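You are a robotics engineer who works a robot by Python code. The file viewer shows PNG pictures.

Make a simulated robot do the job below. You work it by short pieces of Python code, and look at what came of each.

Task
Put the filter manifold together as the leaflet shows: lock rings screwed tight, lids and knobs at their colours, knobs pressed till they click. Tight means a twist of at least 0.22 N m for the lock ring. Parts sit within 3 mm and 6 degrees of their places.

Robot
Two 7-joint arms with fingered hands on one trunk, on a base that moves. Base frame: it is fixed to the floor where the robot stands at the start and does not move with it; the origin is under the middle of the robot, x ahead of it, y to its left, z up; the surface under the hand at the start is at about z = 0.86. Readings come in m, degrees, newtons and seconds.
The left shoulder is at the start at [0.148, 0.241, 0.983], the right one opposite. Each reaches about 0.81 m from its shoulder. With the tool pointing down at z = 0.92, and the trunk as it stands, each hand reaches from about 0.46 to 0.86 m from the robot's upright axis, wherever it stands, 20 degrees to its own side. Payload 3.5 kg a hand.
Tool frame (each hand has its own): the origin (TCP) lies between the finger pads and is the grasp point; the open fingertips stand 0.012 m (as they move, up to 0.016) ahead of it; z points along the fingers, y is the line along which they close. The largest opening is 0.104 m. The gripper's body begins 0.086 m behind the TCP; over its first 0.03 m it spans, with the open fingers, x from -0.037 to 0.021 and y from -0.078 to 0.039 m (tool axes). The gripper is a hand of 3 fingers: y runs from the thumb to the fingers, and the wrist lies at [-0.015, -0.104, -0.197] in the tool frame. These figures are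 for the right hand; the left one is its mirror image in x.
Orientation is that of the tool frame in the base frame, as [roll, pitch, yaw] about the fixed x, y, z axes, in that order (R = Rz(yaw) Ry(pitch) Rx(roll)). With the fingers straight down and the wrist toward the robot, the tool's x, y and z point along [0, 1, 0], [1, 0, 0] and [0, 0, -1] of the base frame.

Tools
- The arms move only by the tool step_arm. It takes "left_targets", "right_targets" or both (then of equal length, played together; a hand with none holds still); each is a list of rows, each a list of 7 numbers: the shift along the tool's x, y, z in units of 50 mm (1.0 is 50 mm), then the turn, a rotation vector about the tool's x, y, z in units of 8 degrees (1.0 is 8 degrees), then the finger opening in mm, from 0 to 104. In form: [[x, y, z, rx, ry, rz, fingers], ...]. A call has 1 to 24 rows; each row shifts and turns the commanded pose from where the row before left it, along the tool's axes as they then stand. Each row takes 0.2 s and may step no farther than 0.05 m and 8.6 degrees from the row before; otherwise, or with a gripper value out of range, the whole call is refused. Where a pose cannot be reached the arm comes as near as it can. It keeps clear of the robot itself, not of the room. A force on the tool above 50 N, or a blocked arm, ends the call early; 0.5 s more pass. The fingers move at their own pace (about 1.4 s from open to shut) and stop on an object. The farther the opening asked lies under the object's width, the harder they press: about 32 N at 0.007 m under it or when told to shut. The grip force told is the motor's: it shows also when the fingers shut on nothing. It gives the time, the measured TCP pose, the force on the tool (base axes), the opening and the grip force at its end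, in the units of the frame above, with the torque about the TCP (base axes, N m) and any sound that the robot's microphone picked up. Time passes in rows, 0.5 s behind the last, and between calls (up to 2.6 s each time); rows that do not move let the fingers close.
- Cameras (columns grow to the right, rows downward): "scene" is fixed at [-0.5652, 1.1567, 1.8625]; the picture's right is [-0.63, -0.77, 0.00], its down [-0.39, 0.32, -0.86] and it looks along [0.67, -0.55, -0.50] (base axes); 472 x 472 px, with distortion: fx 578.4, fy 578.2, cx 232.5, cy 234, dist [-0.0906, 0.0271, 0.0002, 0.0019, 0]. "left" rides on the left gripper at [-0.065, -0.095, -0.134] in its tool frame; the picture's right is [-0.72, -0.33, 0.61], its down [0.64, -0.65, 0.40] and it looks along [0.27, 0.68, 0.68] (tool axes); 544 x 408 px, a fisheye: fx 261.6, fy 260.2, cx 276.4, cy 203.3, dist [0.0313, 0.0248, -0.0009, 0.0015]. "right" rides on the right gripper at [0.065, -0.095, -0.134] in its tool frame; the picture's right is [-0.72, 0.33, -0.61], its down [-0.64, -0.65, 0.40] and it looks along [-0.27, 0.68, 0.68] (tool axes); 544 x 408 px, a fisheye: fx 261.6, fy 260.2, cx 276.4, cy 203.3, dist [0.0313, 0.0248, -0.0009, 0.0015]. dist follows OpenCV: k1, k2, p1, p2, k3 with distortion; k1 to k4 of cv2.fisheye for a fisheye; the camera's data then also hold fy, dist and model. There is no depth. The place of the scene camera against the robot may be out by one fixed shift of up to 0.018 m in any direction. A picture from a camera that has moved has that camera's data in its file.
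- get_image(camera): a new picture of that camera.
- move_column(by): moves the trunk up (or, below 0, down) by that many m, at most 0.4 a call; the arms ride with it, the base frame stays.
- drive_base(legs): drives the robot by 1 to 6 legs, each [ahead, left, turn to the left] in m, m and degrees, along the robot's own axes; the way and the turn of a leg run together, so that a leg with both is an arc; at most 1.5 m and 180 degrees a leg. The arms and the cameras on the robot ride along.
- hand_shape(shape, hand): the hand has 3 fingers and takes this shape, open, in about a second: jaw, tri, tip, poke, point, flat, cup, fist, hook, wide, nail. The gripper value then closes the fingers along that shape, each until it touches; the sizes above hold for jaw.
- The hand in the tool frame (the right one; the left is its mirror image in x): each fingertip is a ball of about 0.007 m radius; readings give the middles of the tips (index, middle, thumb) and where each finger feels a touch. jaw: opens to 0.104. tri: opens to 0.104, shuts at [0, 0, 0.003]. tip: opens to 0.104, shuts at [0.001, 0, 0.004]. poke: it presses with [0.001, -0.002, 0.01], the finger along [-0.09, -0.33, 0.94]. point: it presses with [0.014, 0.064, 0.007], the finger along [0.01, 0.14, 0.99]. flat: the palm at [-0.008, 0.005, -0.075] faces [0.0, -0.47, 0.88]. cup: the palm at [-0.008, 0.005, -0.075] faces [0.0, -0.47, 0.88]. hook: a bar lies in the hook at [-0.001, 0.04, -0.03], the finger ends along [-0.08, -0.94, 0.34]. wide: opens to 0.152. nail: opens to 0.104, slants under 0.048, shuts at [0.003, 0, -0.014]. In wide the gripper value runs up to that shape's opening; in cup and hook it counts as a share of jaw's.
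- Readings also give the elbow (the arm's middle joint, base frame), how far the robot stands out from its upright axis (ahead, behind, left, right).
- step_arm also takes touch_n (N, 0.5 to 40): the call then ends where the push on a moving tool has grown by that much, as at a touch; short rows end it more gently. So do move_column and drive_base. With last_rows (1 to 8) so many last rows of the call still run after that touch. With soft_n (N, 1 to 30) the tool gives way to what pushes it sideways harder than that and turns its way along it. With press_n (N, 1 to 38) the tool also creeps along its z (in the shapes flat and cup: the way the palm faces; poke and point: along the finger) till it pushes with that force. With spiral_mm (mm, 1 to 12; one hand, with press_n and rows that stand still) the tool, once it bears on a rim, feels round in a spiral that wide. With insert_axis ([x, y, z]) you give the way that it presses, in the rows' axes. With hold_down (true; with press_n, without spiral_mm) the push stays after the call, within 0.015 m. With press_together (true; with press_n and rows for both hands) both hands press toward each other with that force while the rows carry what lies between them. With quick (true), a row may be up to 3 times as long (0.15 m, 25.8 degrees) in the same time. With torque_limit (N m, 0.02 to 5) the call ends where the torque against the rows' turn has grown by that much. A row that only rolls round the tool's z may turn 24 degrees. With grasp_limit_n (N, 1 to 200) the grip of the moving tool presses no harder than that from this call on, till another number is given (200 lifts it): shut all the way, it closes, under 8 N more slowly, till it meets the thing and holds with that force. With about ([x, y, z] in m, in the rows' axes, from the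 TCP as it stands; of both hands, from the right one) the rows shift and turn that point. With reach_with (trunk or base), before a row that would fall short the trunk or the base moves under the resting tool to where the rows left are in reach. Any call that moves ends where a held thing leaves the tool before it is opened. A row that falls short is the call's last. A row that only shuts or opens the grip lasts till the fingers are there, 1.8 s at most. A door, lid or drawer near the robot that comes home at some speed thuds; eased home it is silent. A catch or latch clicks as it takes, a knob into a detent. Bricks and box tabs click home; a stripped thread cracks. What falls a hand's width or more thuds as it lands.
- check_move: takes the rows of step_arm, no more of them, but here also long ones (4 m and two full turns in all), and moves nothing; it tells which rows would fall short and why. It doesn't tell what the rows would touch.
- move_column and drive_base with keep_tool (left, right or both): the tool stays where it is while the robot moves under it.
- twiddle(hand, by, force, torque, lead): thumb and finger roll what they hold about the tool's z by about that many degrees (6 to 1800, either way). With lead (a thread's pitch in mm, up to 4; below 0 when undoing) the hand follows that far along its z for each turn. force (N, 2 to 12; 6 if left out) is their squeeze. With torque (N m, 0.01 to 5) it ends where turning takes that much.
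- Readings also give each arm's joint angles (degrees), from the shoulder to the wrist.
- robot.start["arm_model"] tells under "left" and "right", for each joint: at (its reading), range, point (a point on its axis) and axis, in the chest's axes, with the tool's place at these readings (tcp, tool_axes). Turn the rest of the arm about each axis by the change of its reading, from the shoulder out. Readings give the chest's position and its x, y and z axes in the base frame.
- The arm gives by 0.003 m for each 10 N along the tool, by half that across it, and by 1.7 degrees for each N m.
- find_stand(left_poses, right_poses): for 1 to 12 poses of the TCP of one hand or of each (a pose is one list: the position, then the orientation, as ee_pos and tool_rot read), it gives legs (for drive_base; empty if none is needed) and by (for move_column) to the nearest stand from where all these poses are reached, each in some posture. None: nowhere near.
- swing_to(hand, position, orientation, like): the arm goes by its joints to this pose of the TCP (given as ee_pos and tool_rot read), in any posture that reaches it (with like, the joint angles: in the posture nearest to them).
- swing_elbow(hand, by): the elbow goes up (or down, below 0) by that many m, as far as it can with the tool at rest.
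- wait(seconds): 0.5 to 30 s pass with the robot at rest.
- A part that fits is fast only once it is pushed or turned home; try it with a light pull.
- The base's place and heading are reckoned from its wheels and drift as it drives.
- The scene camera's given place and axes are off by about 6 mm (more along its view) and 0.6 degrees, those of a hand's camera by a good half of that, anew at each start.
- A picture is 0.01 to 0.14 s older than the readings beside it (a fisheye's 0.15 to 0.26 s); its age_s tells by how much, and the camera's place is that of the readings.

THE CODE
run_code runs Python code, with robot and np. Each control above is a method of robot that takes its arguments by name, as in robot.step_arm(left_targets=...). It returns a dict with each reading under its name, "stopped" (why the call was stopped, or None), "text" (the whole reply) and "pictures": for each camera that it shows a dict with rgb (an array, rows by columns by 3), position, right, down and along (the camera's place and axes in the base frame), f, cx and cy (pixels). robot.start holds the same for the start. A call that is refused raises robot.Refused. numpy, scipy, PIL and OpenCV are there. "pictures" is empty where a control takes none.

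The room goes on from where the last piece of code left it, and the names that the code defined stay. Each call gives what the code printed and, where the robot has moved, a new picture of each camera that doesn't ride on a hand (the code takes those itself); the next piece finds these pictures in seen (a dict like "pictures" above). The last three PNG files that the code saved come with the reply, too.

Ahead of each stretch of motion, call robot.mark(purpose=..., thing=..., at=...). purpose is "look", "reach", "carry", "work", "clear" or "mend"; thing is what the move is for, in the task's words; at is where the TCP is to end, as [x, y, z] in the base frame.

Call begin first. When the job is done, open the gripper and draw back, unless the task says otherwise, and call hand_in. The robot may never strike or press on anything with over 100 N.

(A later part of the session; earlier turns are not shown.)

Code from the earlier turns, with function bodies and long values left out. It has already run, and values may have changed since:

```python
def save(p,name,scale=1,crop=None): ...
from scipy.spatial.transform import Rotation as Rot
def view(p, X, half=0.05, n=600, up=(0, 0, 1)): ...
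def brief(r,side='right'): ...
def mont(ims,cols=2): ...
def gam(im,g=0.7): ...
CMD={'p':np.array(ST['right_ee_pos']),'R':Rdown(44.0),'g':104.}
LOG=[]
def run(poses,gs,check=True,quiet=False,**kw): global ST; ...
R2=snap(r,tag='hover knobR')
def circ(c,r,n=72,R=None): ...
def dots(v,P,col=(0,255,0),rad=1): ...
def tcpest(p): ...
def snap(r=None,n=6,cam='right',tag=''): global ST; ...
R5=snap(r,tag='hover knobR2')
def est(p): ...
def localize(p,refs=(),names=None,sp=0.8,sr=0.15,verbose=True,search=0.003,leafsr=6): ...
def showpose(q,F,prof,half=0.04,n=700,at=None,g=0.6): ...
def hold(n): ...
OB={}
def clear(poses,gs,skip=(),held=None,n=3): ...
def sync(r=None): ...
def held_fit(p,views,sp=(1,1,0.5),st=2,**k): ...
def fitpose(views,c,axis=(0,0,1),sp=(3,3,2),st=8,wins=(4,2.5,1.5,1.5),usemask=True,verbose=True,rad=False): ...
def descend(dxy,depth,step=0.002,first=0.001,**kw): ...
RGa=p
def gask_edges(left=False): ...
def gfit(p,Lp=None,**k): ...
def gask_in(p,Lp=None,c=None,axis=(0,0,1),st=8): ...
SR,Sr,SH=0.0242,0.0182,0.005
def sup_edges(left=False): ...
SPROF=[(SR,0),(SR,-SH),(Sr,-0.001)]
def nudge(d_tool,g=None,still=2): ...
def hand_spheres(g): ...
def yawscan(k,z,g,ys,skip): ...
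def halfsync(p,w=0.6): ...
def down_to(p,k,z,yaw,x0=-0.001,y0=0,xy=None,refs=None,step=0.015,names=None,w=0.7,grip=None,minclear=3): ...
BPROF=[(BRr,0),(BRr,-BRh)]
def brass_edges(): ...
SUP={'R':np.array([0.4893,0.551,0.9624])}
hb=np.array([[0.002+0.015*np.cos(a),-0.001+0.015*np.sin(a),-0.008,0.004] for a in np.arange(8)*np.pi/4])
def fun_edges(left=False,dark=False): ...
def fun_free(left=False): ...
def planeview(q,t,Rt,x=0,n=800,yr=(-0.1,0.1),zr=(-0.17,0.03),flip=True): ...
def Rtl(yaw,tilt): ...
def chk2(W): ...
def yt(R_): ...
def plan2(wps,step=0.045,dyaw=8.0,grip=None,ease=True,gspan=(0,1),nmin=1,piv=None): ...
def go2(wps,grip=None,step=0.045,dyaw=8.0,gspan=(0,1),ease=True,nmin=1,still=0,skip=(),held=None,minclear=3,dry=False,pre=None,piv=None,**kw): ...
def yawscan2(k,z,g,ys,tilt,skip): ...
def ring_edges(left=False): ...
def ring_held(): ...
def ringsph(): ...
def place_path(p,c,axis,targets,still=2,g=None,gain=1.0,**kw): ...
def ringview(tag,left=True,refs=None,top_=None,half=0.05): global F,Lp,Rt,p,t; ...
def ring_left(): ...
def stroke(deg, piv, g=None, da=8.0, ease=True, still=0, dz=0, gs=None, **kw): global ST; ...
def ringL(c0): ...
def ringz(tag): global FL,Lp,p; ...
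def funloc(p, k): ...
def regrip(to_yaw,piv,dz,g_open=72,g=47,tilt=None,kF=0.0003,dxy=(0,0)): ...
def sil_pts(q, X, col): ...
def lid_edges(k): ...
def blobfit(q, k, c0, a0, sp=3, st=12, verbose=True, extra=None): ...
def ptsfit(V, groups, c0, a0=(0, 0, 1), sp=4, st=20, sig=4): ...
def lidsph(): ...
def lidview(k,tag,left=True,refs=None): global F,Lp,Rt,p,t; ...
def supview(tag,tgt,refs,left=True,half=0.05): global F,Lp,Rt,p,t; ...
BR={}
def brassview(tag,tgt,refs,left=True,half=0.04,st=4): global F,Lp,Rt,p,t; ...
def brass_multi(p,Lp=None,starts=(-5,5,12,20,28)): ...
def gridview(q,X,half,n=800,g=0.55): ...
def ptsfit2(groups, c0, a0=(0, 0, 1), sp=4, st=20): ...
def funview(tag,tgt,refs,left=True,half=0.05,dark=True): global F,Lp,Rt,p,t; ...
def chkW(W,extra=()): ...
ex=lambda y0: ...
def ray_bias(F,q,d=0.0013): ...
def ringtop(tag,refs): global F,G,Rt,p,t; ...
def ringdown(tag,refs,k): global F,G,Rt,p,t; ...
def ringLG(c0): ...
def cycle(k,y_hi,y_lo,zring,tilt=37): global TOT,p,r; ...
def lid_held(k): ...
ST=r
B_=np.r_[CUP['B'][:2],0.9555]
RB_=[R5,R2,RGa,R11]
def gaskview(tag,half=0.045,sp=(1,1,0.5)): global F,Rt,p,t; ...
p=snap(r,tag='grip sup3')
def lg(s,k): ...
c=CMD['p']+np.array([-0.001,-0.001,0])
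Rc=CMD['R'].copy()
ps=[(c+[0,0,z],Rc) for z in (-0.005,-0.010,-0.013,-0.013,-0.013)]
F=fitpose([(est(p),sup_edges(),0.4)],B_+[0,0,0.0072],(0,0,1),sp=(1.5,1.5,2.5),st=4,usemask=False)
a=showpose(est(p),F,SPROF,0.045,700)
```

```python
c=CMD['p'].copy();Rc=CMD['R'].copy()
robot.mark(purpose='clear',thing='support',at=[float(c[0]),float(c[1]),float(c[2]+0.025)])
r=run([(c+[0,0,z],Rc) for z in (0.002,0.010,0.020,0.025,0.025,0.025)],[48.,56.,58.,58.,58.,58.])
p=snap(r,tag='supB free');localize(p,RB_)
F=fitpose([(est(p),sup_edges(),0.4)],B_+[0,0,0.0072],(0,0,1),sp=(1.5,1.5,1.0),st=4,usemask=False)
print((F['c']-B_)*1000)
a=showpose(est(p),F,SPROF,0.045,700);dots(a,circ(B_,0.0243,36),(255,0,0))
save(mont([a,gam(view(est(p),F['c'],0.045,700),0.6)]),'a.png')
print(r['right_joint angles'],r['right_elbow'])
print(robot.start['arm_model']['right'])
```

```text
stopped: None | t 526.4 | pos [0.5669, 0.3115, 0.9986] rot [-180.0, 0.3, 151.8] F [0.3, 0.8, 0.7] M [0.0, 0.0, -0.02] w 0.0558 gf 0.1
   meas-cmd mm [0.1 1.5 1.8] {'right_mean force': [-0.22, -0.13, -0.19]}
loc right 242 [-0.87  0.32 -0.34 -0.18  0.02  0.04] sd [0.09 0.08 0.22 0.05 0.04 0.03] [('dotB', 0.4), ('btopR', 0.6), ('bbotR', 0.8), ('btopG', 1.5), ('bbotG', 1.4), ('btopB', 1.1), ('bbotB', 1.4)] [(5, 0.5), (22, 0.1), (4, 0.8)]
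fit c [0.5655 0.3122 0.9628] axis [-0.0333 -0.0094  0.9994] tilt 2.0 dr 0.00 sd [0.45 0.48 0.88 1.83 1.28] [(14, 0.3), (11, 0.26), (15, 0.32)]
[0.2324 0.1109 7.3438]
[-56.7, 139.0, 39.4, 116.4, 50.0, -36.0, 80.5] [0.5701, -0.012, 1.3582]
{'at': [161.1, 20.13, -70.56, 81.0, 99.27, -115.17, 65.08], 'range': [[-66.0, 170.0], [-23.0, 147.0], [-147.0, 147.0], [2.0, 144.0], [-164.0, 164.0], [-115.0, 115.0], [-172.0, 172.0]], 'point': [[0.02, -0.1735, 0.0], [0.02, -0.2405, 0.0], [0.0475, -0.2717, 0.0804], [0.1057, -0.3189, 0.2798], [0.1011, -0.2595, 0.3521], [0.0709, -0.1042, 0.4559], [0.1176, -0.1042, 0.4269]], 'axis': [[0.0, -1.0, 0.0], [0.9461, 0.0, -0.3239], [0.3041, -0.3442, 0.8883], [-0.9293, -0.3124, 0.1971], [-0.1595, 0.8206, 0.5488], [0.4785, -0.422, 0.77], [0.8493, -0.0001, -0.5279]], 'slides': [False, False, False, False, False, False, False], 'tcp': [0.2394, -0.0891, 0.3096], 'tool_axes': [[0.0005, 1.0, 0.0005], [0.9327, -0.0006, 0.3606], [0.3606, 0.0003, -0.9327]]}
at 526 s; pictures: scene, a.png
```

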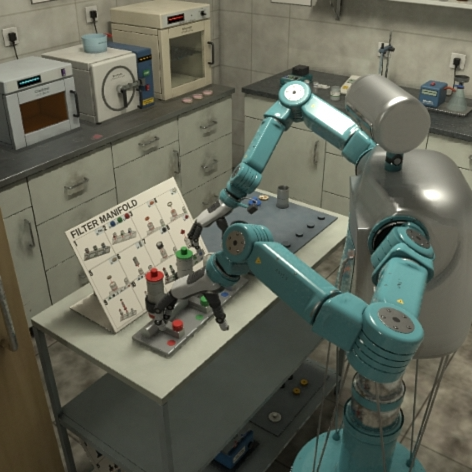

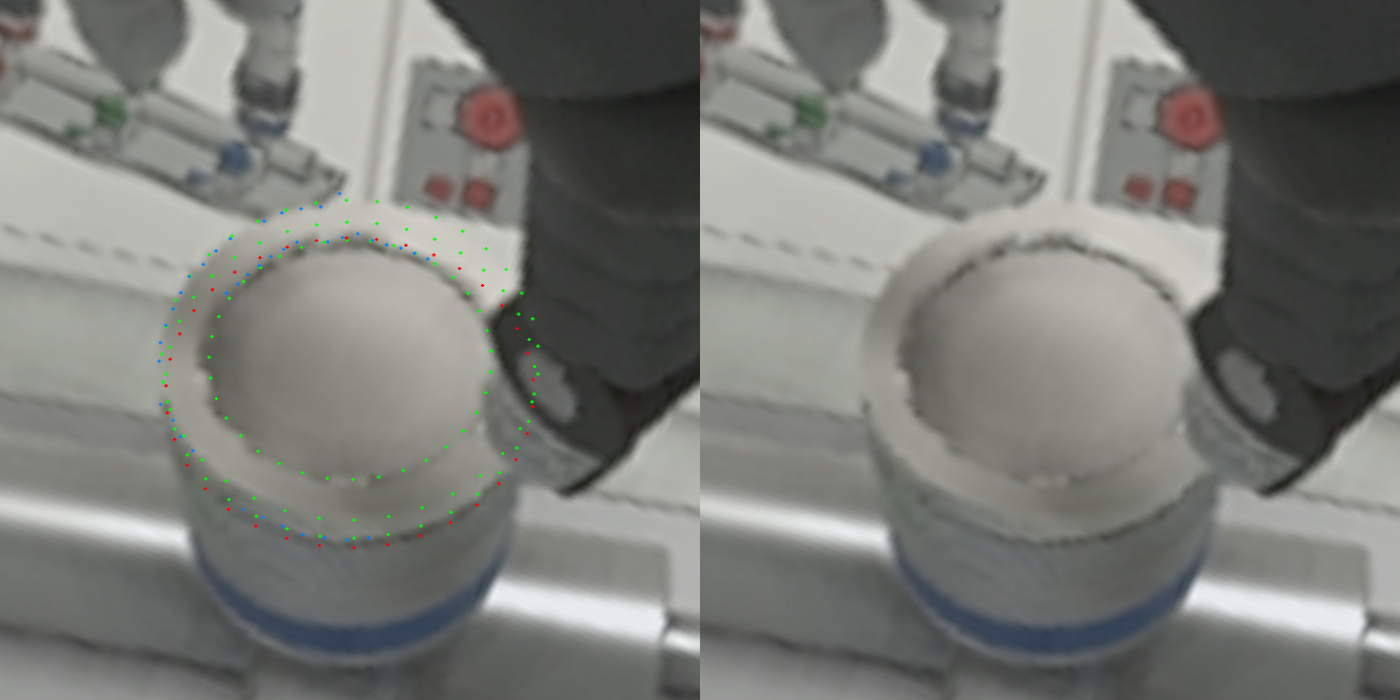

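```python
SUP['B']=np.array([0.5653,0.3121,0.9628]);OB['cupB'][4]=0.965
b3=BR['brass3'];SHAPE='nail'
c0=dict(CMD)
for y in (-40,-30,-20,-10,0,10,20):
    CMD['p']=np.array([b3[0],b3[1],0.90]);CMD['R']=Rtl(y,0);CMD['g']=46
    cl=clear([(np.array([b3[0],b3[1],0.859]),Rtl(y,0))],[46],skip=['brass3']);CMD.update(c0)
    print(y,cl,'|',(chk2([(0.7,0.1,1.02,(62+y)/2,0),(b3[0],b3[1],0.98,y,0),(b3[0],b3[1],0.857,y,0)]) or 'ok')[:200])
SHAPE='jaw'
print(hb, BPROF)
```

```text
-40 {'lidB': (5.1, 0, 8), 'lkB': (15.3, 0, 9)} | ok
-30 {'lidB': (11.8, 0, 8)} | ok
-20 {'fun3': (17.5, 0, 10), 'lidB': (18.8, 0, 8)} | ok
-10 {'fun3': (10.6, 0, 10)} | ok
0 {'fun3': (6.0, 0, 10)} | ok
10 {'fun3': (4.9, 0, 10)} | ok
20 {'fun3': (7.4, 0, 10)} | row 3 (row 3: the arm is stretched; short by 0.009 m and 0.0 degrees; the last pose is in reach with the trunk moved by -0.15 m; with reach_with the robot looks for a place from which the rows are in 
[[ 0.017  -0.001  -0.008   0.004 ]
 [ 0.0126  0.0096 -0.008   0.004 ]
 [ 0.002   0.014  -0.008   0.004 ]
 [-0.0086  0.0096 -0.008   0.004 ]
 [-0.013  -0.001  -0.008   0.004 ]
 [-0.0086 -0.0116 -0.008   0.004 ]
 [ 0.002  -0.016  -0.008   0.004 ]
 [ 0.0126 -0.0116 -0.008   0.004 ]] [(0.0178, 0), (0.0178, -0.004)]
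at 526 s; pictures: scene
```

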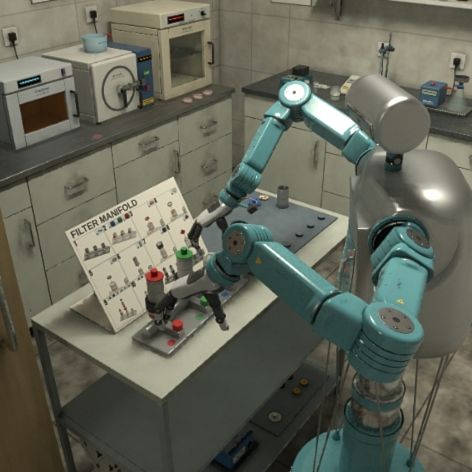

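```python
print(clear([(CMD['p'],CMD['R'])],[104]))
robot.mark(purpose='reach',thing='brass disc',at=[float(b3[0]),float(b3[1]),0.859])
ST=robot.hand_shape(shape='nail',hand='right');SHAPE='nail';CMD['g']=104;sync()
brief(ST)
PV=(0.0007,0,0)
W=[(0.68,0.12,1.01,35,0),(0.85,-0.13,0.985,-12,0),(b3[0],b3[1],0.945,-20,0),(b3[0],b3[1],0.902,-20,0)]
go2(W,grip=46,gspan=(0,0.7),piv=PV,dry=True)
```

```text
{}
stopped: None | t 527.3 | pos [0.5669, 0.3116, 0.9986] rot [-180.0, 0.3, 151.8] F [0.8, 0.5, 0.2] M [0.0, -0.04, -0.01] w 0.0912 gf 0.1
rows 16 clearance {'fun3': (18.0, 15, 9)}
None
at 527 s; pictures: scene
```

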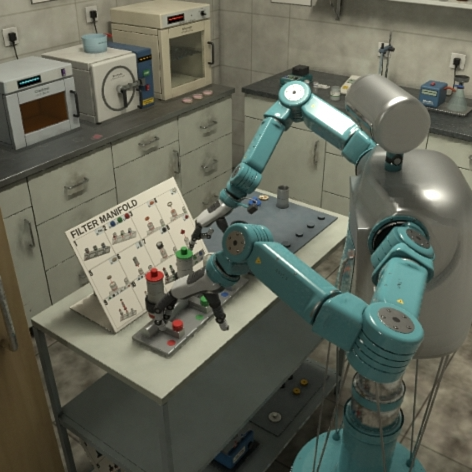

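```python
W=[(0.68,0.12,1.01,35,0),(0.855,-0.14,0.995,-12,0),(b3[0],b3[1],0.950,-20,0),(b3[0],b3[1],0.902,-20,0)]
r=go2(W,grip=46,gspan=(0,0.7),piv=PV,still=2)
p=snap(r,tag='hover brass3');localize(p,[R5,R2,RGa]);t,Rt=tcpest(p)
F=fitpose([(est(p),brass_edges(),0.4)],b3,(0,0,1),sp=(4,4,0.3),st=0.2,usemask=False,wins=(7,4,2.5,1.5))
print((F['c']-b3)*1000,(F['c']-t)@Rt*1000,r['right_joint angles'])
save(mont([showpose(est(p),F,BPROF,0.05,600),gam(view(est(p),F['c'],0.12,600),0.7)]),'a.png')
```

```text
rows 16 clearance {'fun3': (18.0, 15, 9)}
stopped: None | t 533.3 | pos [0.8857, -0.1878, 0.901] rot [179.8, -0.1, 70.2] F [-0.1, -0.7, -1.2] M [0.01, 0.0, -0.02] w 0.0475 gf 0.0
   meas-cmd mm [-1.7  0.1 -1. ] {'right_mean force': [0.41, 0.05, -0.19]}
loc right 243 [0. 0. 0. 0. 0. 0.] sd [0.8  0.8  0.8  0.15 0.15 0.22] [] []
fit c [ 0.8865 -0.188   0.8712] axis [-0.0003  0.0003  1.    ] tilt 0.0 dr 0.00 sd [0.21 0.2  0.29 0.2  0.2 ] [(19, 0.21), (14, 0.13)]
[-1.154  -0.7644  0.0205] [ 0.0198  0.6674 29.8077] [14.8, 68.3, -7.5, 53.9, 45.4, -50.3, 44.0]
at 533 s; pictures: scene, a.png
```

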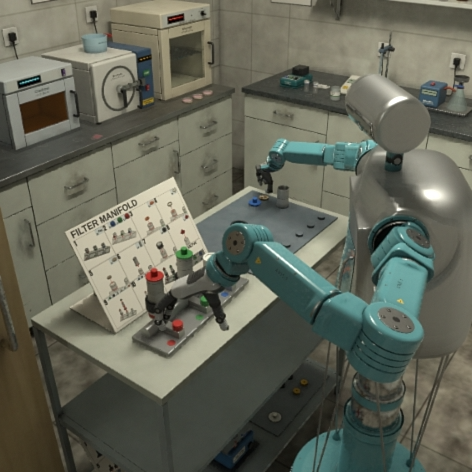

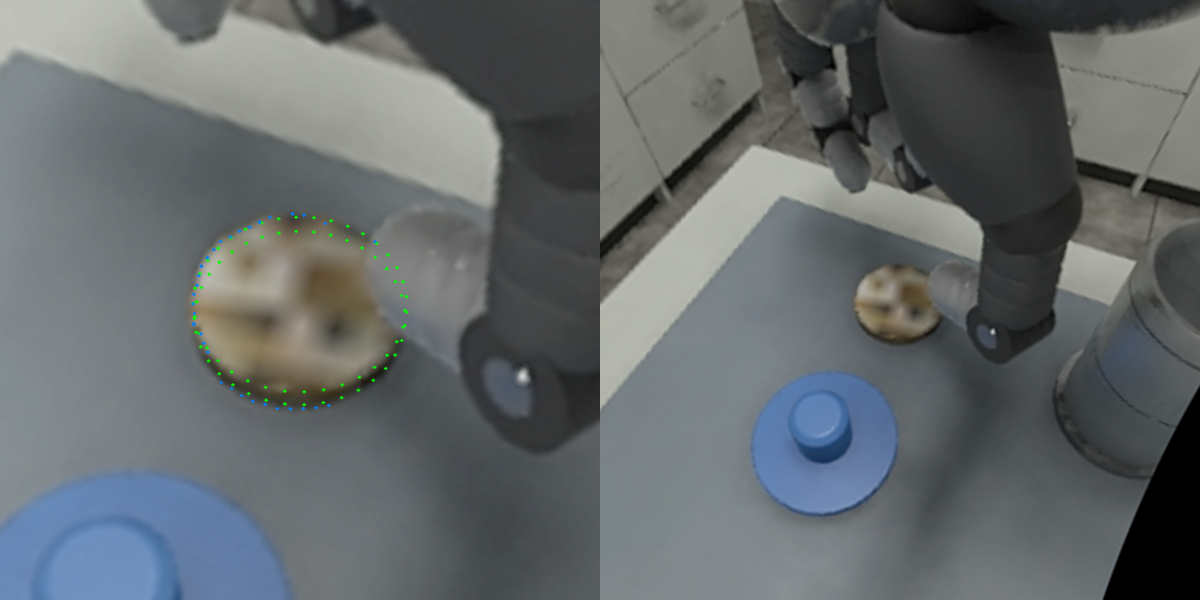

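```python
b3=F['c'].copy();BR['brass3']=b3
halfsync(p,0.7)
r=go2([(b3[0],b3[1],0.8665,-20,0)],step=0.013,piv=PV,still=2,skip=['brass3'])
p=snap(r,tag='at brass3');t,Rt=tcpest(p)
F=fitpose([(est(p),brass_edges(),0.4)],b3,(0,0,1),sp=(3,3,0.5),st=0.2,usemask=False,wins=(5,3,2,1.5))
print((F['c']-b3)*1000,(F['c']-t)@Rt*1000,r['right_fingertips'])
save(mont([showpose(est(p),F,BPROF,0.05,600),gam(view(est(p),F['c'],0.12,600),0.7)]),'a.png')
```

```text
rows 4 clearance {'fun3': (15.6, 3, 10)}
stopped: None | t 534.6 | pos [0.8856, -0.1897, 0.8646] rot [179.8, -0.1, 70.0] F [0.8, 0.0, 0.5] M [0.02, 0.01, 0.02] w 0.0475 gf 0.0
   meas-cmd mm [-0.6 -1.  -1.9] {'right_mean force': [0.27, -0.16, -0.08]}
fit c [ 0.8868 -0.1888  0.8712] axis [-0.0006  0.0001  1.    ] tilt 0.0 dr 0.00 sd [0.3  0.28 0.41 0.19 0.2 ] [(25, 0.23), (14, 0.17)]
[ 0.3487 -0.8556  0.0404] [ 1.221   0.8587 -6.6302] [[0.0009, 0.0297, -0.0142], [-0.0088, -0.0043, -0.0468], [0.0011, -0.0311, -0.0143]]
at 535 s; pictures: scene, a.png
```

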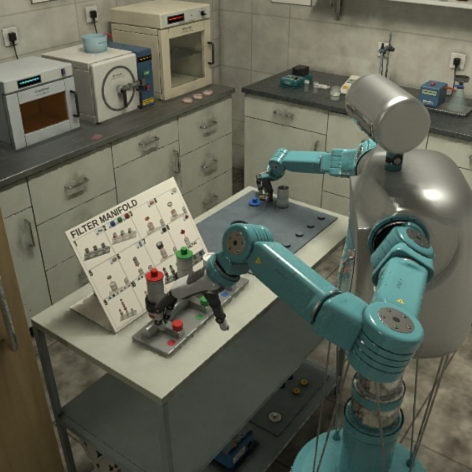

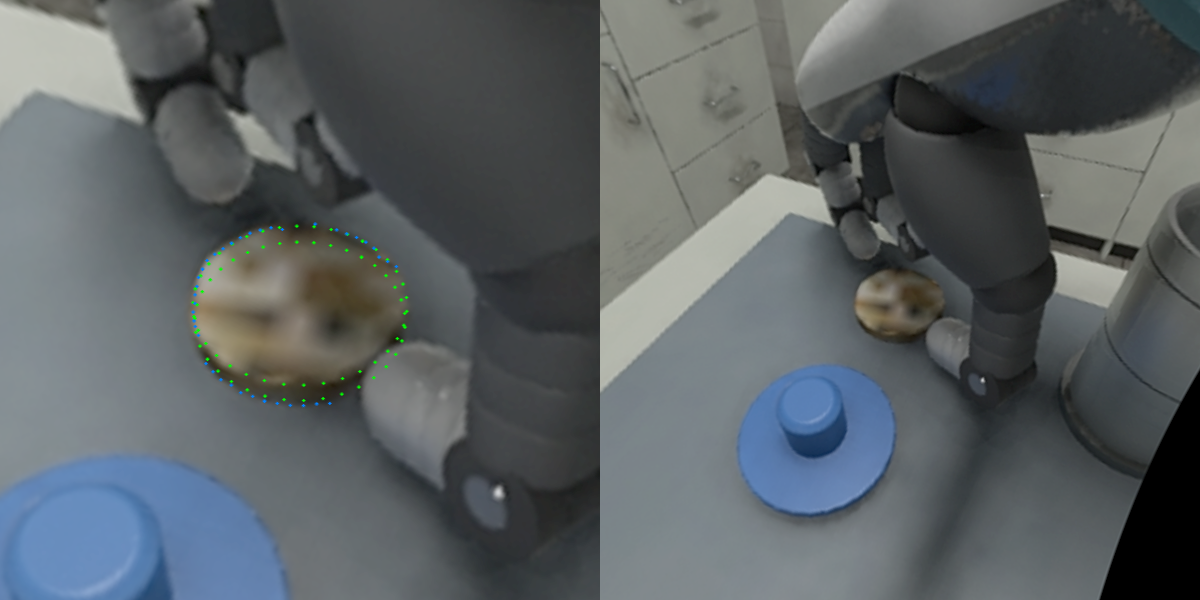

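```python
sync()
c=CMD['p']+CMD['R']@np.array([0,0.0008,0.002]);Rc=CMD['R'].copy()
r=run([(c,Rc)]*5,[46.]*5,press_n=3)
p=snap(r,tag='on mat brass3');t,Rt=tcpest(p)
F=fitpose([(est(p),brass_edges(),0.4)],b3,(0,0,1),sp=(3,3,0.5),st=0.2,usemask=False,wins=(5,3,2,1.5))
print((F['c']-b3)*1000,(F['c']-t)@Rt*1000,r['right_fingertips'])
save(mont([showpose(est(p),F,BPROF,0.05,600),gam(view(est(p),F['c'],0.12,600),0.7)]),'a.png')
```

```text
stopped: None | t 536.1 | pos [0.8857, -0.1894, 0.8591] rot [-179.8, -0.3, 70.1] F [0.5, -0.1, 2.7] M [0.03, -0.02, -0.01] w 0.046 gf 0.0
   meas-cmd mm [-0.7  0.6 -3.5] {'right_mean force': [-0.26, -0.08, 1.83], 'right_touch': [[0.0049, 0.0267, -0.0059], None, [-0.0019, -0.0266, -0.0063]]}
fit c [ 0.8863 -0.1878  0.8712] axis [-0.0002 -0.0001  1.    ] tilt 0.0 dr -0.00 sd [0.29 0.27 0.4  0.19 0.2 ] [(24, 0.17), (15, 0.17)]
[-0.1942  0.1884 -0.0366] [  1.7518  -0.062  -12.0492] [[0.0009, 0.0297, -0.0142], [-0.0088, -0.0043, -0.0468], [0.001, -0.0311, -0.0158]]
at 536 s; pictures: scene, a.png
```

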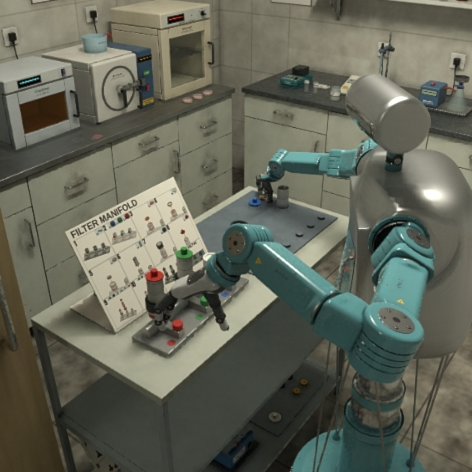

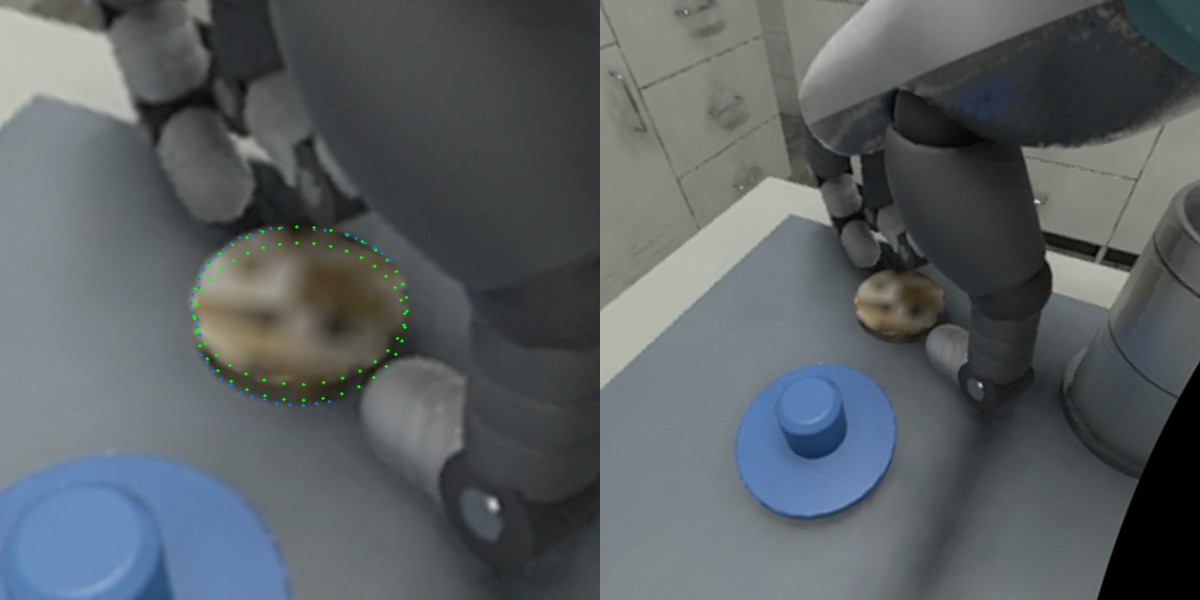

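```python
ps,_=hold(3)
r=run(ps,[0.,0.,0.],grasp_limit_n=5)
p=snap(r,tag='grip brass3');t,Rt=tcpest(p)
F=fitpose([(est(p),brass_edges(),0.4)],F['c'],(0,0,1),sp=(3,3,1.5),st=3,usemask=False,wins=(4,3,2,1.5))
print((F['c']-b3)*1000,(F['c']-t)@Rt*1000,F['R'][:,2]@Rt,r['right_fingertips'])
save(mont([showpose(est(p),F,BPROF,0.05,600),gam(view(est(p),F['c'],0.05,600),0.7)]),'a.png')
```

```text
stopped: None | t 537.2 | pos [0.8859, -0.1897, 0.8588] rot [-179.9, -0.2, 70.0] F [0.6, 0.1, 2.0] M [0.04, -0.01, -0.04] w 0.0337 gf 5.4
   meas-cmd mm [ 0.2 -0.3 -0.3] {'right_mean force': [0.42, -0.33, 2.41], 'right_touch': [[0.0039, 0.0177, -0.0095], None, [0.002, -0.0201, -0.0125]]}
fit c [ 0.8866 -0.1882  0.8713] axis [0.0069 0.0009 1.    ] tilt 0.4 dr 0.00 sd [0.69 0.66 1.03 1.21 1.05] [(24, 0.24), (14, 0.17)]
[ 0.1812 -0.2115  0.1452] [  1.6986   0.1541 -12.5345] [ 0.0067  0.0044 -1.    ] [[0.0019, 0.0218, -0.015], [-0.009, -0.0033, -0.0496], [0.0014, -0.0249, -0.0158]]
at 537 s; pictures: scene, a.png
```

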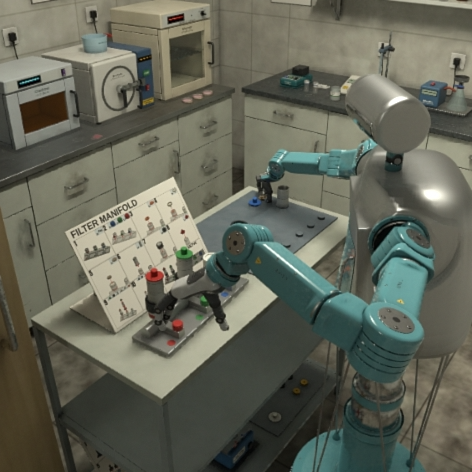

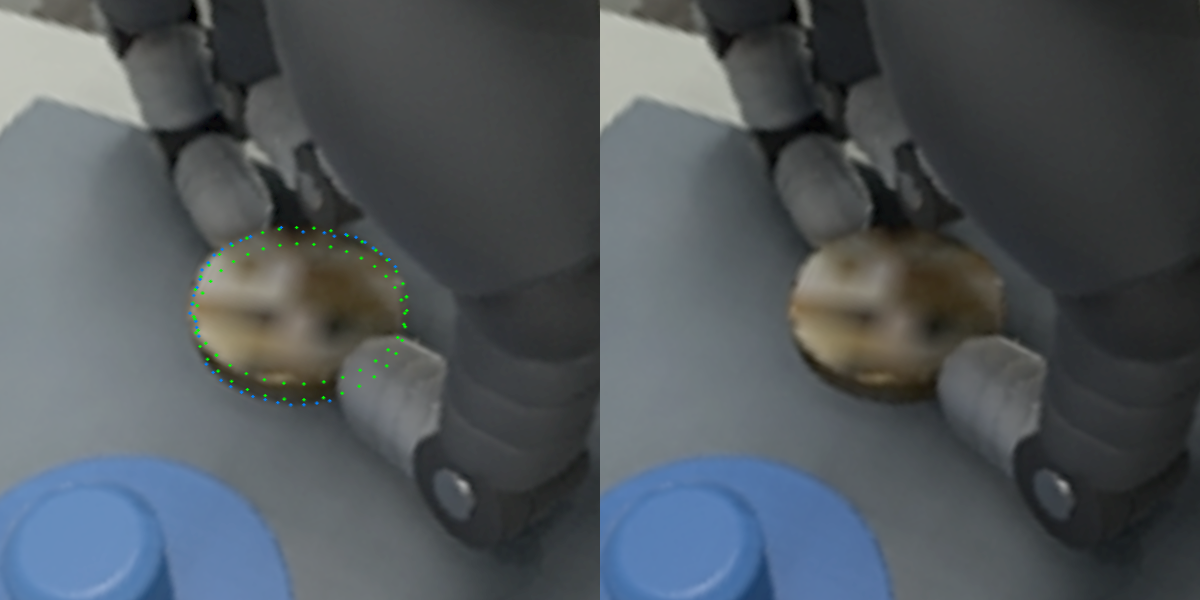

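```python
HELD=(np.array([0.002,-0.0005,-0.009]),np.array([0,0,-1.]))
S_=SUP['B'];OB.pop('brass3')
tg=np.r_[S_[:2],S_[2]+0.022]
robot.mark(purpose='carry',thing='brass disc',at=[float(S_[0]),float(S_[1]),0.955])
c=CMD['p'].copy();Rc=CMD['R'].copy()
r=run([(c+[0,0,z],Rc) for z in (0.006,0.014,0.022,0.030,0.040)],[0.]*5)
print(r['right_fingertips'])
p=snap(r,tag='lift brass3');t,Rt=tcpest(p)
F=held_fit(p,[(est(p),brass_edges(),0.4)],sp=(1.5,1.5,2),st=6,usemask=False,wins=(4,3,2,1.5))
print((F['c']-t)@Rt*1000,F['R'][:,2]@Rt)
save(mont([showpose(est(p),F,BPROF,0.04,600),gam(view(est(p),F['c'],0.04,600),0.7)]),'a.png')
```

```text
stopped: None | t 538.6 | pos [0.8853, -0.1881, 0.8979] rot [-179.8, -0.2, 70.0] F [0.2, 0.7, -0.2] M [-0.02, -0.01, -0.02] w 0.0295 gf 3.0
   meas-cmd mm [-0.4  1.3 -1.2] {'right_touch': [[0.0031, 0.0172, -0.0068], None, [0.0032, -0.0181, -0.0063]]}
[[0.0017, 0.0205, -0.0139], [-0.0084, -0.0029, -0.0539], [0.0016, -0.0237, -0.0149]]
fit c [ 0.8871 -0.1854  0.9066] axis [ 0.035  -0.0022  0.9994] tilt 2.0 dr -0.00 sd [0.65 0.59 1.   1.07 1.04] [(24, 0.15), (15, 0.08)]
[ 3.1546  0.8    -8.682 ] [ 0.0134  0.0302 -0.9995]
at 539 s; pictures: scene, a.png
```

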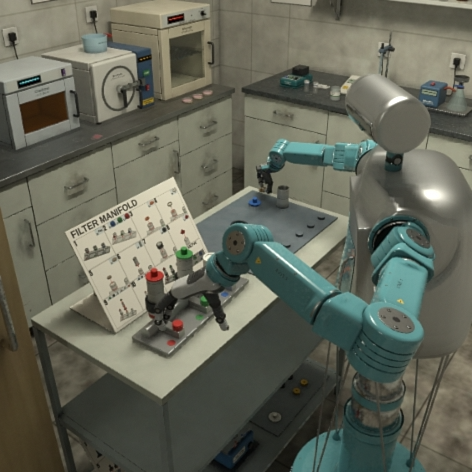

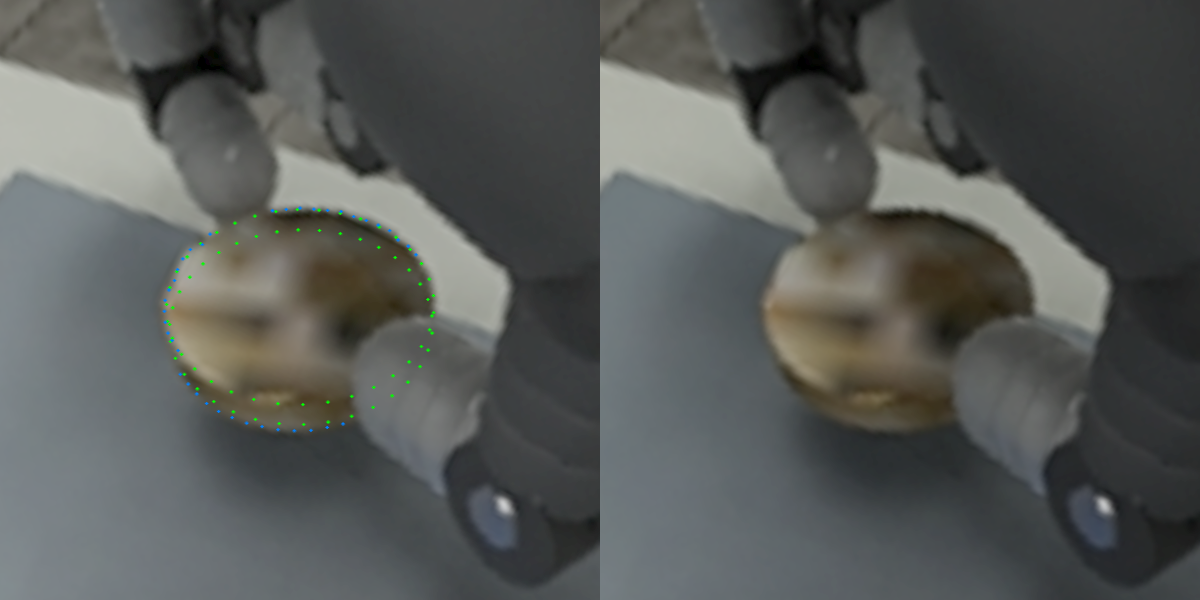

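```python
for s in LOG:
    if lg(s,'right_shape')=='nail': print(lg(s,'clock'),lg(s,'right_ee_pos'),lg(s,'right_grip_width'),lg(s,'right_gripper_force'),lg(s,'right_touch'))
HELD=(np.array([0.0028,0.0002,-0.0085]),np.array([0.01,0.02,-1.]))
W=[(0.884,-0.178,0.965,-18,0),(0.84,-0.10,0.995,-8,0),(0.64,0.19,1.005,42,0),(tg[0],tg[1],tg[2],58,0)]
go2(W,step=0.04,piv=HELD[0],held=hb,dry=True)
```

```text
141.9 [0.7039, -0.0554, 0.9092] 0.0444 0.0 None
143.1 [0.7015, -0.0546, 0.8647] 0.0444 0.2 None
144.4 [0.7003, -0.0541, 0.86] 0.0444 0.2 [-, -, [-0.0027, -0.0255, -0.0056]]
146.1 [0.7011, -0.0569, 0.858] 0.0335 5.0 [[0.0025, 0.0166, -0.0108], -, [0.0018, -0.0189, -0.0129]]
148.0 [0.701, -0.0534, 0.9587] 0.0293 5.1 [[0.0019, 0.0167, -0.0074], -, [0.0015, -0.0184, -0.0096]]
152.2 [0.487, 0.5478, 0.9873] 0.0294 5.5 [[0.0008, 0.0167, -0.0067], -, [0.0009, -0.0179, -0.0076]]
153.3 [0.4928, 0.5503, 0.96] 0.0294 4.6 [[0.0009, 0.0172, -0.0067], -, [0.0013, -0.0178, -0.0083]]
155.0 [0.4907, 0.5488, 0.9572] 0.0287 4.8 [[0.0009, 0.0167, -0.0081], -, [0.0021, -0.018, -0.0079]]
157.4 [0.4925, 0.5498, 0.9773] 0.0405 0.1 None
337.3 [0.5264, 0.4292, 0.9942] 0.0972 0.0 None
341.4 [0.7897, -0.1207, 0.9042] 0.0454 0.1 None
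342.8 [0.7831, -0.1225, 0.8684] 0.0454 0.1 None
344.3 [0.7856, -0.1224, 0.8588] 0.0455 0.0 [[0.0054, 0.0271, -0.0065], -, [-0.0025, -0.0262, -0.0067]]
344.9 [0.7854, -0.1223, 0.8587] 0.0459 0.1 [[0.0044, 0.0271, -0.0058], -, [-0.0015, -0.026, -0.006]]
346.0 [0.7855, -0.1225, 0.8584] 0.033 4.7 [[0.0041, 0.0173, -0.0102], -, [0.0002, -0.0194, -0.013]]
347.6 [0.7862, -0.1213, 0.9178] 0.029 5.0 [[0.0023, 0.0173, -0.0067], -, [0.0023, -0.0177, -0.0068]]
351.8 [0.53, 0.4346, 0.9771] 0.0288 3.3 [[-0.0012, 0.0155, -0.0081], -, [0.0009, -0.0191, -0.0072]]
353.1 [0.5266, 0.4275, 0.9621] 0.0289 2.6 [[-0.0016, 0.0156, -0.0075], -, [0.0009, -0.0186, -0.0074]]
353.8 [0.5289, 0.4309, 0.9641] 0.0289 2.4 [[-0.0018, 0.0165, -0.0081], -, [0.0012, -0.0189, -0.007]]
355.1 [0.5292, 0.4301, 0.9551] 0.0289 2.8 [[0.0013, 0.0177, -0.0086], -, [0.0016, -0.02, -0.0075]]
356.5 [0.5282, 0.4289, 0.9891] 0.0428 0.0 None
533.3 [0.8857, -0.1878, 0.901] 0.0475 0.0 None
534.6 [0.8856, -0.1897, 0.8646] 0.0475 0.0 None
536.1 [0.8857, -0.1894, 0.8591] 0.046 0.0 [[0.0049, 0.0267, -0.0059], -, [-0.0019, -0.0266, -0.0063]]
537.2 [0.8859, -0.1897, 0.8588] 0.0337 5.4 [[0.0039, 0.0177, -0.0095], -, [0.002, -0.0201, -0.0125]]
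538.6 [0.8853, -0.1881, 0.8979] 0.0295 3.0 [[0.0031, 0.0172, -0.0068], -, [0.0032, -0.0181, -0.0063]]
rows 18 clearance {'cupB': (15.3, 17, 18)}
None
at 539 s; pictures: scene
```

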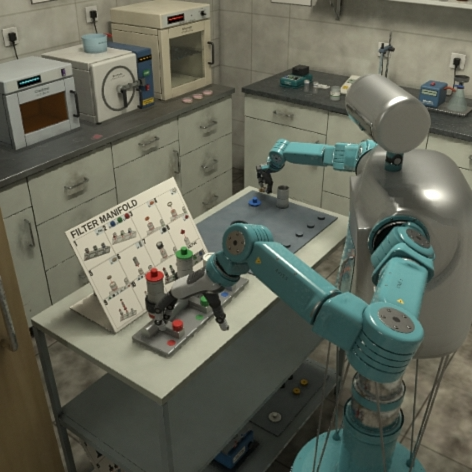

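```python
W=[(0.882,-0.168,0.932,-18,0),(0.85,-0.09,0.945,-8,0),(0.70,0.11,0.950,27,0),(0.615,0.235,0.992,48,0),(tg[0],tg[1],tg[2],58,0)]
go2(W,step=0.036,piv=HELD[0],held=hb,dry=True)
r=go2(W,step=0.036,piv=HELD[0],held=hb,still=2,minclear=10)
print(r['right_fingertips'],r['right_joint angles'])
brassview('brass over B',S_,RB_,left=False,st=6)
```

```text
rows 19 clearance {'cupB': (15.3, 18, 18)}
None
rows 19 clearance {'cupB': (15.3, 18, 18)}
stopped: None | t 542.9 | pos [0.5704, 0.3122, 0.9704] rot [-180.0, 0.3, 147.7] F [0.5, 0.6, -0.4] M [-0.03, 0.05, 0.01] w 0.0294 gf 3.3
   meas-cmd mm [ 2.8  1.8 -5.9] {'right_mean force': [-0.05, 0.34, -0.19], 'right_touch': [[0.0035, 0.0167, -0.0065], None, [0.0028, -0.018, -0.0085]]}
[[0.0017, 0.0205, -0.0139], [-0.0084, -0.0029, -0.0539], [0.0016, -0.0237, -0.0149]] [39.5, 38.3, -37.8, 114.6, 34.0, -82.3, 32.4]
loc right 248 [-0.57 -0.19  0.43 -0.59  0.37 -0.26] sd [0.08 0.07 0.19 0.05 0.03 0.03] [('dotB', 0.3), ('btopR', 0.6), ('bbotR', 0.6), ('btopG', 1.8), ('bbotG', 1.5), ('btopB', 1.3), ('bbotB', 1.1)] [(15, 0.3), (5, 0.1), (25, 0.1), (3, 0.6)]
fit c [0.5674 0.3145 0.9796] axis [0.0103 0.0314 0.9995] tilt 1.9 dr 0.00 sd [0.57 0.42 0.8  1.32 0.92] [(19, 0.1), (14, 0.13)]
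[0.5698 0.312  0.9708] [ 3.3368  0.6386 -8.7504] [ 0.0029  0.0198 -0.9998] off [ 2.0739  2.3555 16.7513]
at 543 s; pictures: scene, a.png
```

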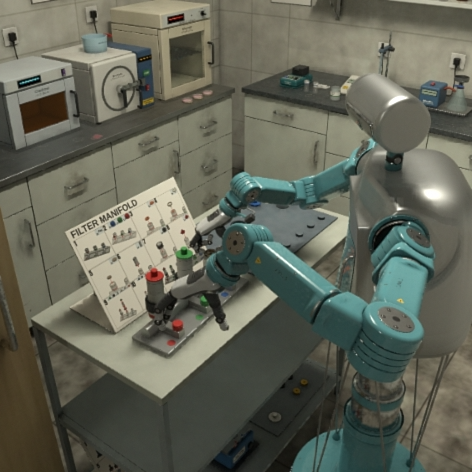

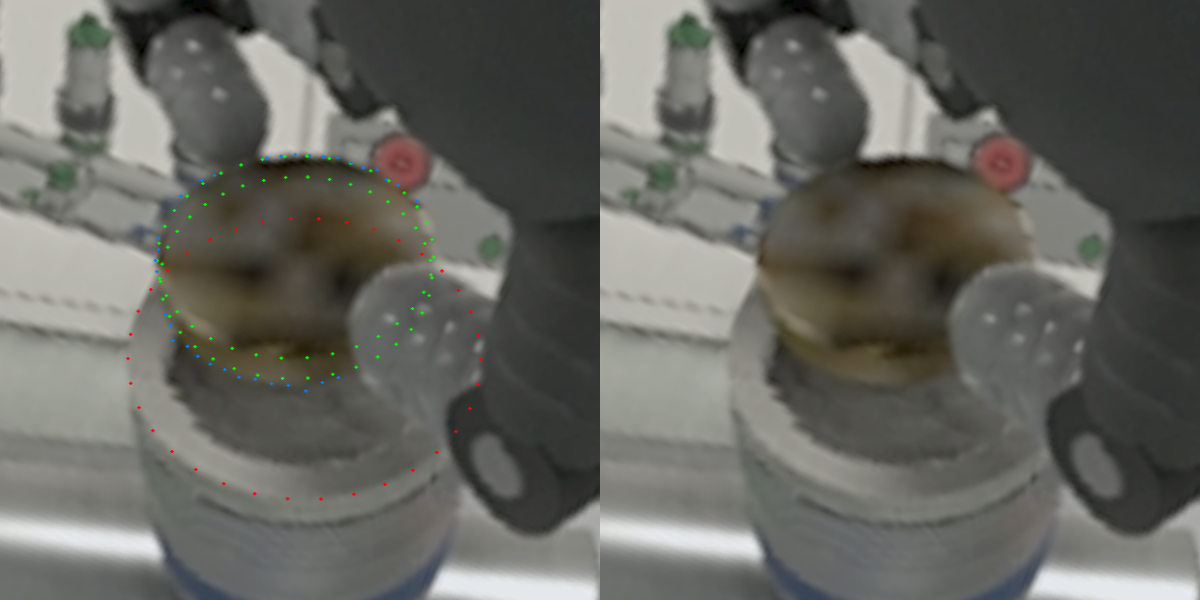

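```python
HELD=(np.array([0.0032,0.0004,-0.0086]),np.array([0.005,0.02,-1.]))
sync()
CMD['R']=Rot.from_rotvec(0.5*Rot.from_matrix(Rtl(58,0)@CMD['R'].T).as_rotvec()).as_matrix()@CMD['R']
c=CMD['p']+np.array([-0.0021,-0.0024,0])*0.9;Rc=CMD['R'].copy()
ps=[(c+[0,0,z],Rc) for z in (-0.004,-0.0075,-0.0075,-0.0075)]
r=run(ps,[0.]*4)
brassview('brass near B',S_,RB_,left=False,st=3)
```

```text
stopped: None | t 543.8 | pos [0.5684, 0.3104, 0.963] rot [-180.0, 0.3, 147.7] F [1.1, 0.6, -0.3] M [-0.04, -0.01, 0.0] w 0.0294 gf 2.7
   meas-cmd mm [-0.1  0.4  0.1] {'right_mean force': [-0.01, 0.17, -0.62], 'right_touch': [[0.0032, 0.0166, -0.0066], None, [0.003, -0.0184, -0.0069]]}
loc right 249 [-0.39  0.53  0.57 -0.24  0.19  0.01] sd [0.08 0.07 0.18 0.05 0.03 0.03] [('dotB', 0.4), ('btopR', 0.7), ('bbotR', 0.8), ('btopG', 1.2), ('bbotG', 1.6), ('btopB', 1.1), ('bbotB', 1.3)] [(15, 0.3), (4, 0.1), (25, 0.1), (3, 0.8)]
fit c [0.5655 0.3134 0.9724] axis [0.0094 0.038  0.9992] tilt 2.2 dr 0.00 sd [0.56 0.41 0.77 1.11 0.85] [(22, 0.12), (13, 0.13)]
[0.568  0.3109 0.9636] [ 3.4346  0.6716 -8.8711] [ 0.0077  0.0318 -0.9995] off [0.1515 1.2953 9.6244]
at 544 s; pictures: scene, a.png
```

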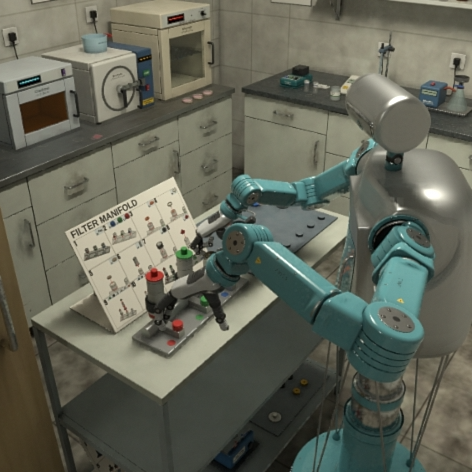

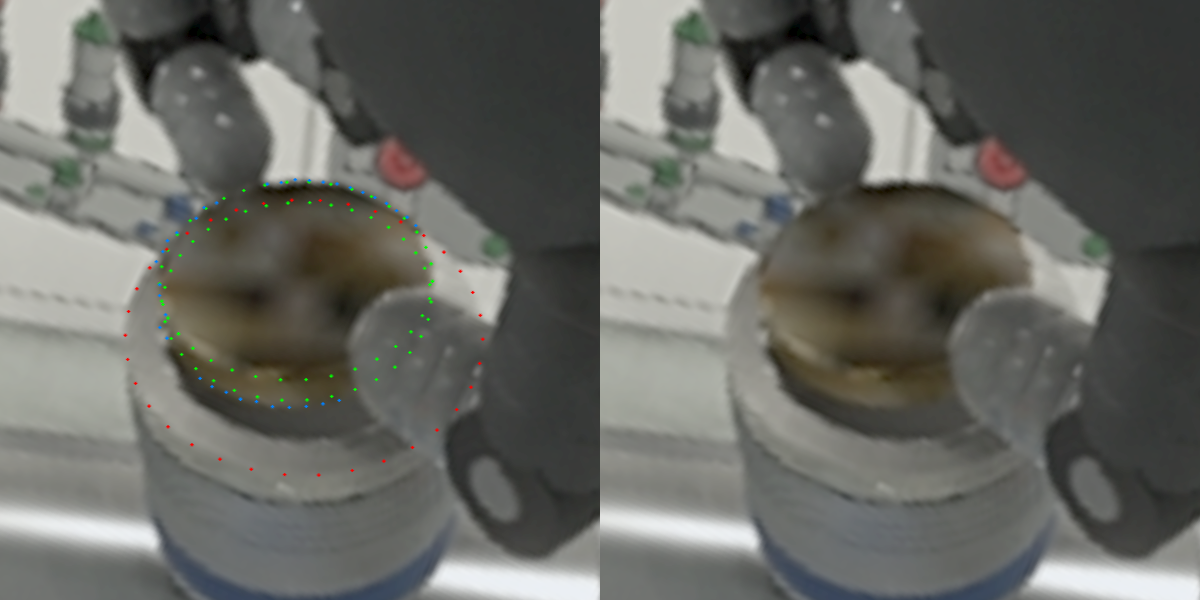

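```python
G=fitpose([(est(p),[('c',SR,0,-80,35,'any'),('c',SR,-SH,-25,40,'any'),('c',Sr,-0.0005,-35,40,'any')],0.4)],S_,(0,0,1),sp=(1.5,1.5,0.3),st=0.3,usemask=False,wins=(2.5,1.5,1.2))
print((G['c']-S_)*1000,(F['c']-G['c'])*1000)
a=showpose(est(p),G,SPROF,0.04,800);save(a,'a.png')
```

```text
fit c [0.5649 0.3122 0.9628] axis [-0.0001 -0.0006  1.    ] tilt 0.0 dr 0.00 sd [0.2  0.22 0.29 0.29 0.3 ] [(9, 0.23), (12, 0.14), (13, 0.21)]
[-0.43    0.0682 -0.0032] [0.5815 1.2271 9.6277]
at 544 s; pictures: a.png
```

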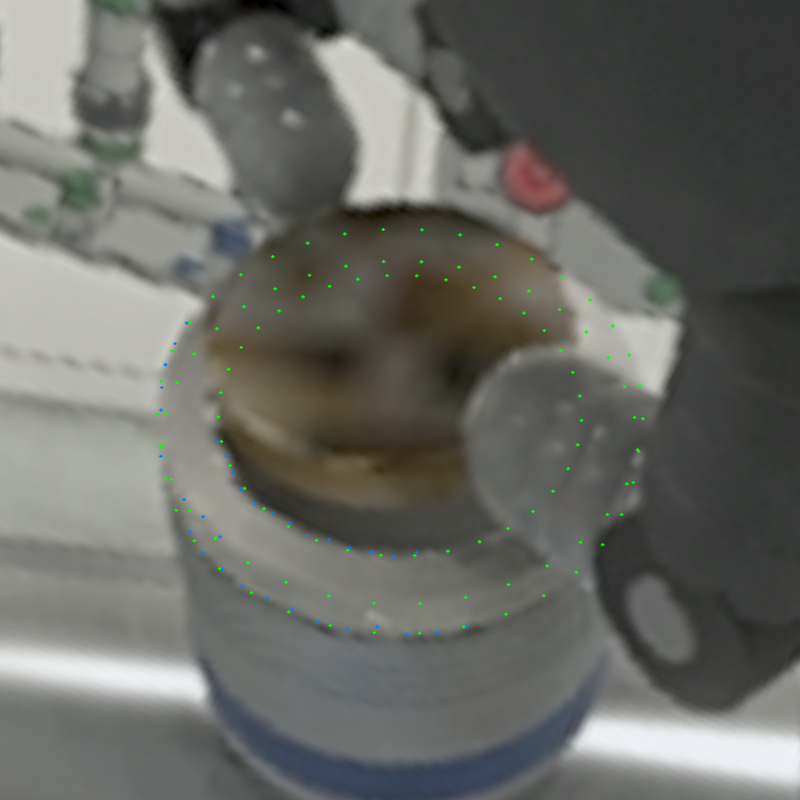

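```python
r=descend((-0.0004,-0.001),0.0105,step=0.0016,touch_n=2.2)
brassview('brass at B',S_,RB_,left=False,st=3)
```

```text
stopped: stopped in row 7 (right hand): the force on the tool changed by as much as was asked; the commanded pose now lies on the row's line, as far along as the tool got | t 545.9 | pos [0.5686, 0.3089, 0.9565] rot [179.9, 0.3, 147.7] F [0.9, -0.5, 0.5] M [0.01, -0.04, 0.03] w 0.0299 gf 2.4
   meas-cmd mm [ 0.5 -0.1  4.1] {'right_touch': [[0.0027, 0.017, -0.0082], None, [0.0024, -0.018, -0.0085]], 'stopped in row 7 (right hand)': "the force on the tool changed by as much as was asked; the commanded pose now lies on the row's line, as far along as the tool got"}
sunk 6.5
loc right 250 [-1.23  0.71 -0.43 -0.25  0.19 -0.01] sd [0.08 0.07 0.17 0.04 0.03 0.02] [('dotB', 0.3), ('btopR', 0.5), ('bbotR', 0.6), ('btopG', 1.3), ('bbotG', 1.5), ('btopB', 1.1), ('bbotB', 0.9)] [(18, 0.3), (4, 0.2), (27, 0.2), (3, 0.6)]
fit c [0.5648 0.313  0.9654] axis [0.0175 0.0297 0.9994] tilt 2.0 dr 0.00 sd [0.57 0.43 0.77 1.33 0.9 ] [(20, 0.28), (16, 0.3)]
[0.5674 0.3096 0.9561] [ 3.9659  1.461  -9.3613] [-0.0036  0.0308 -0.9995] off [-0.5228  0.9194  2.6077]
at 546 s; pictures: scene, a.png
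```

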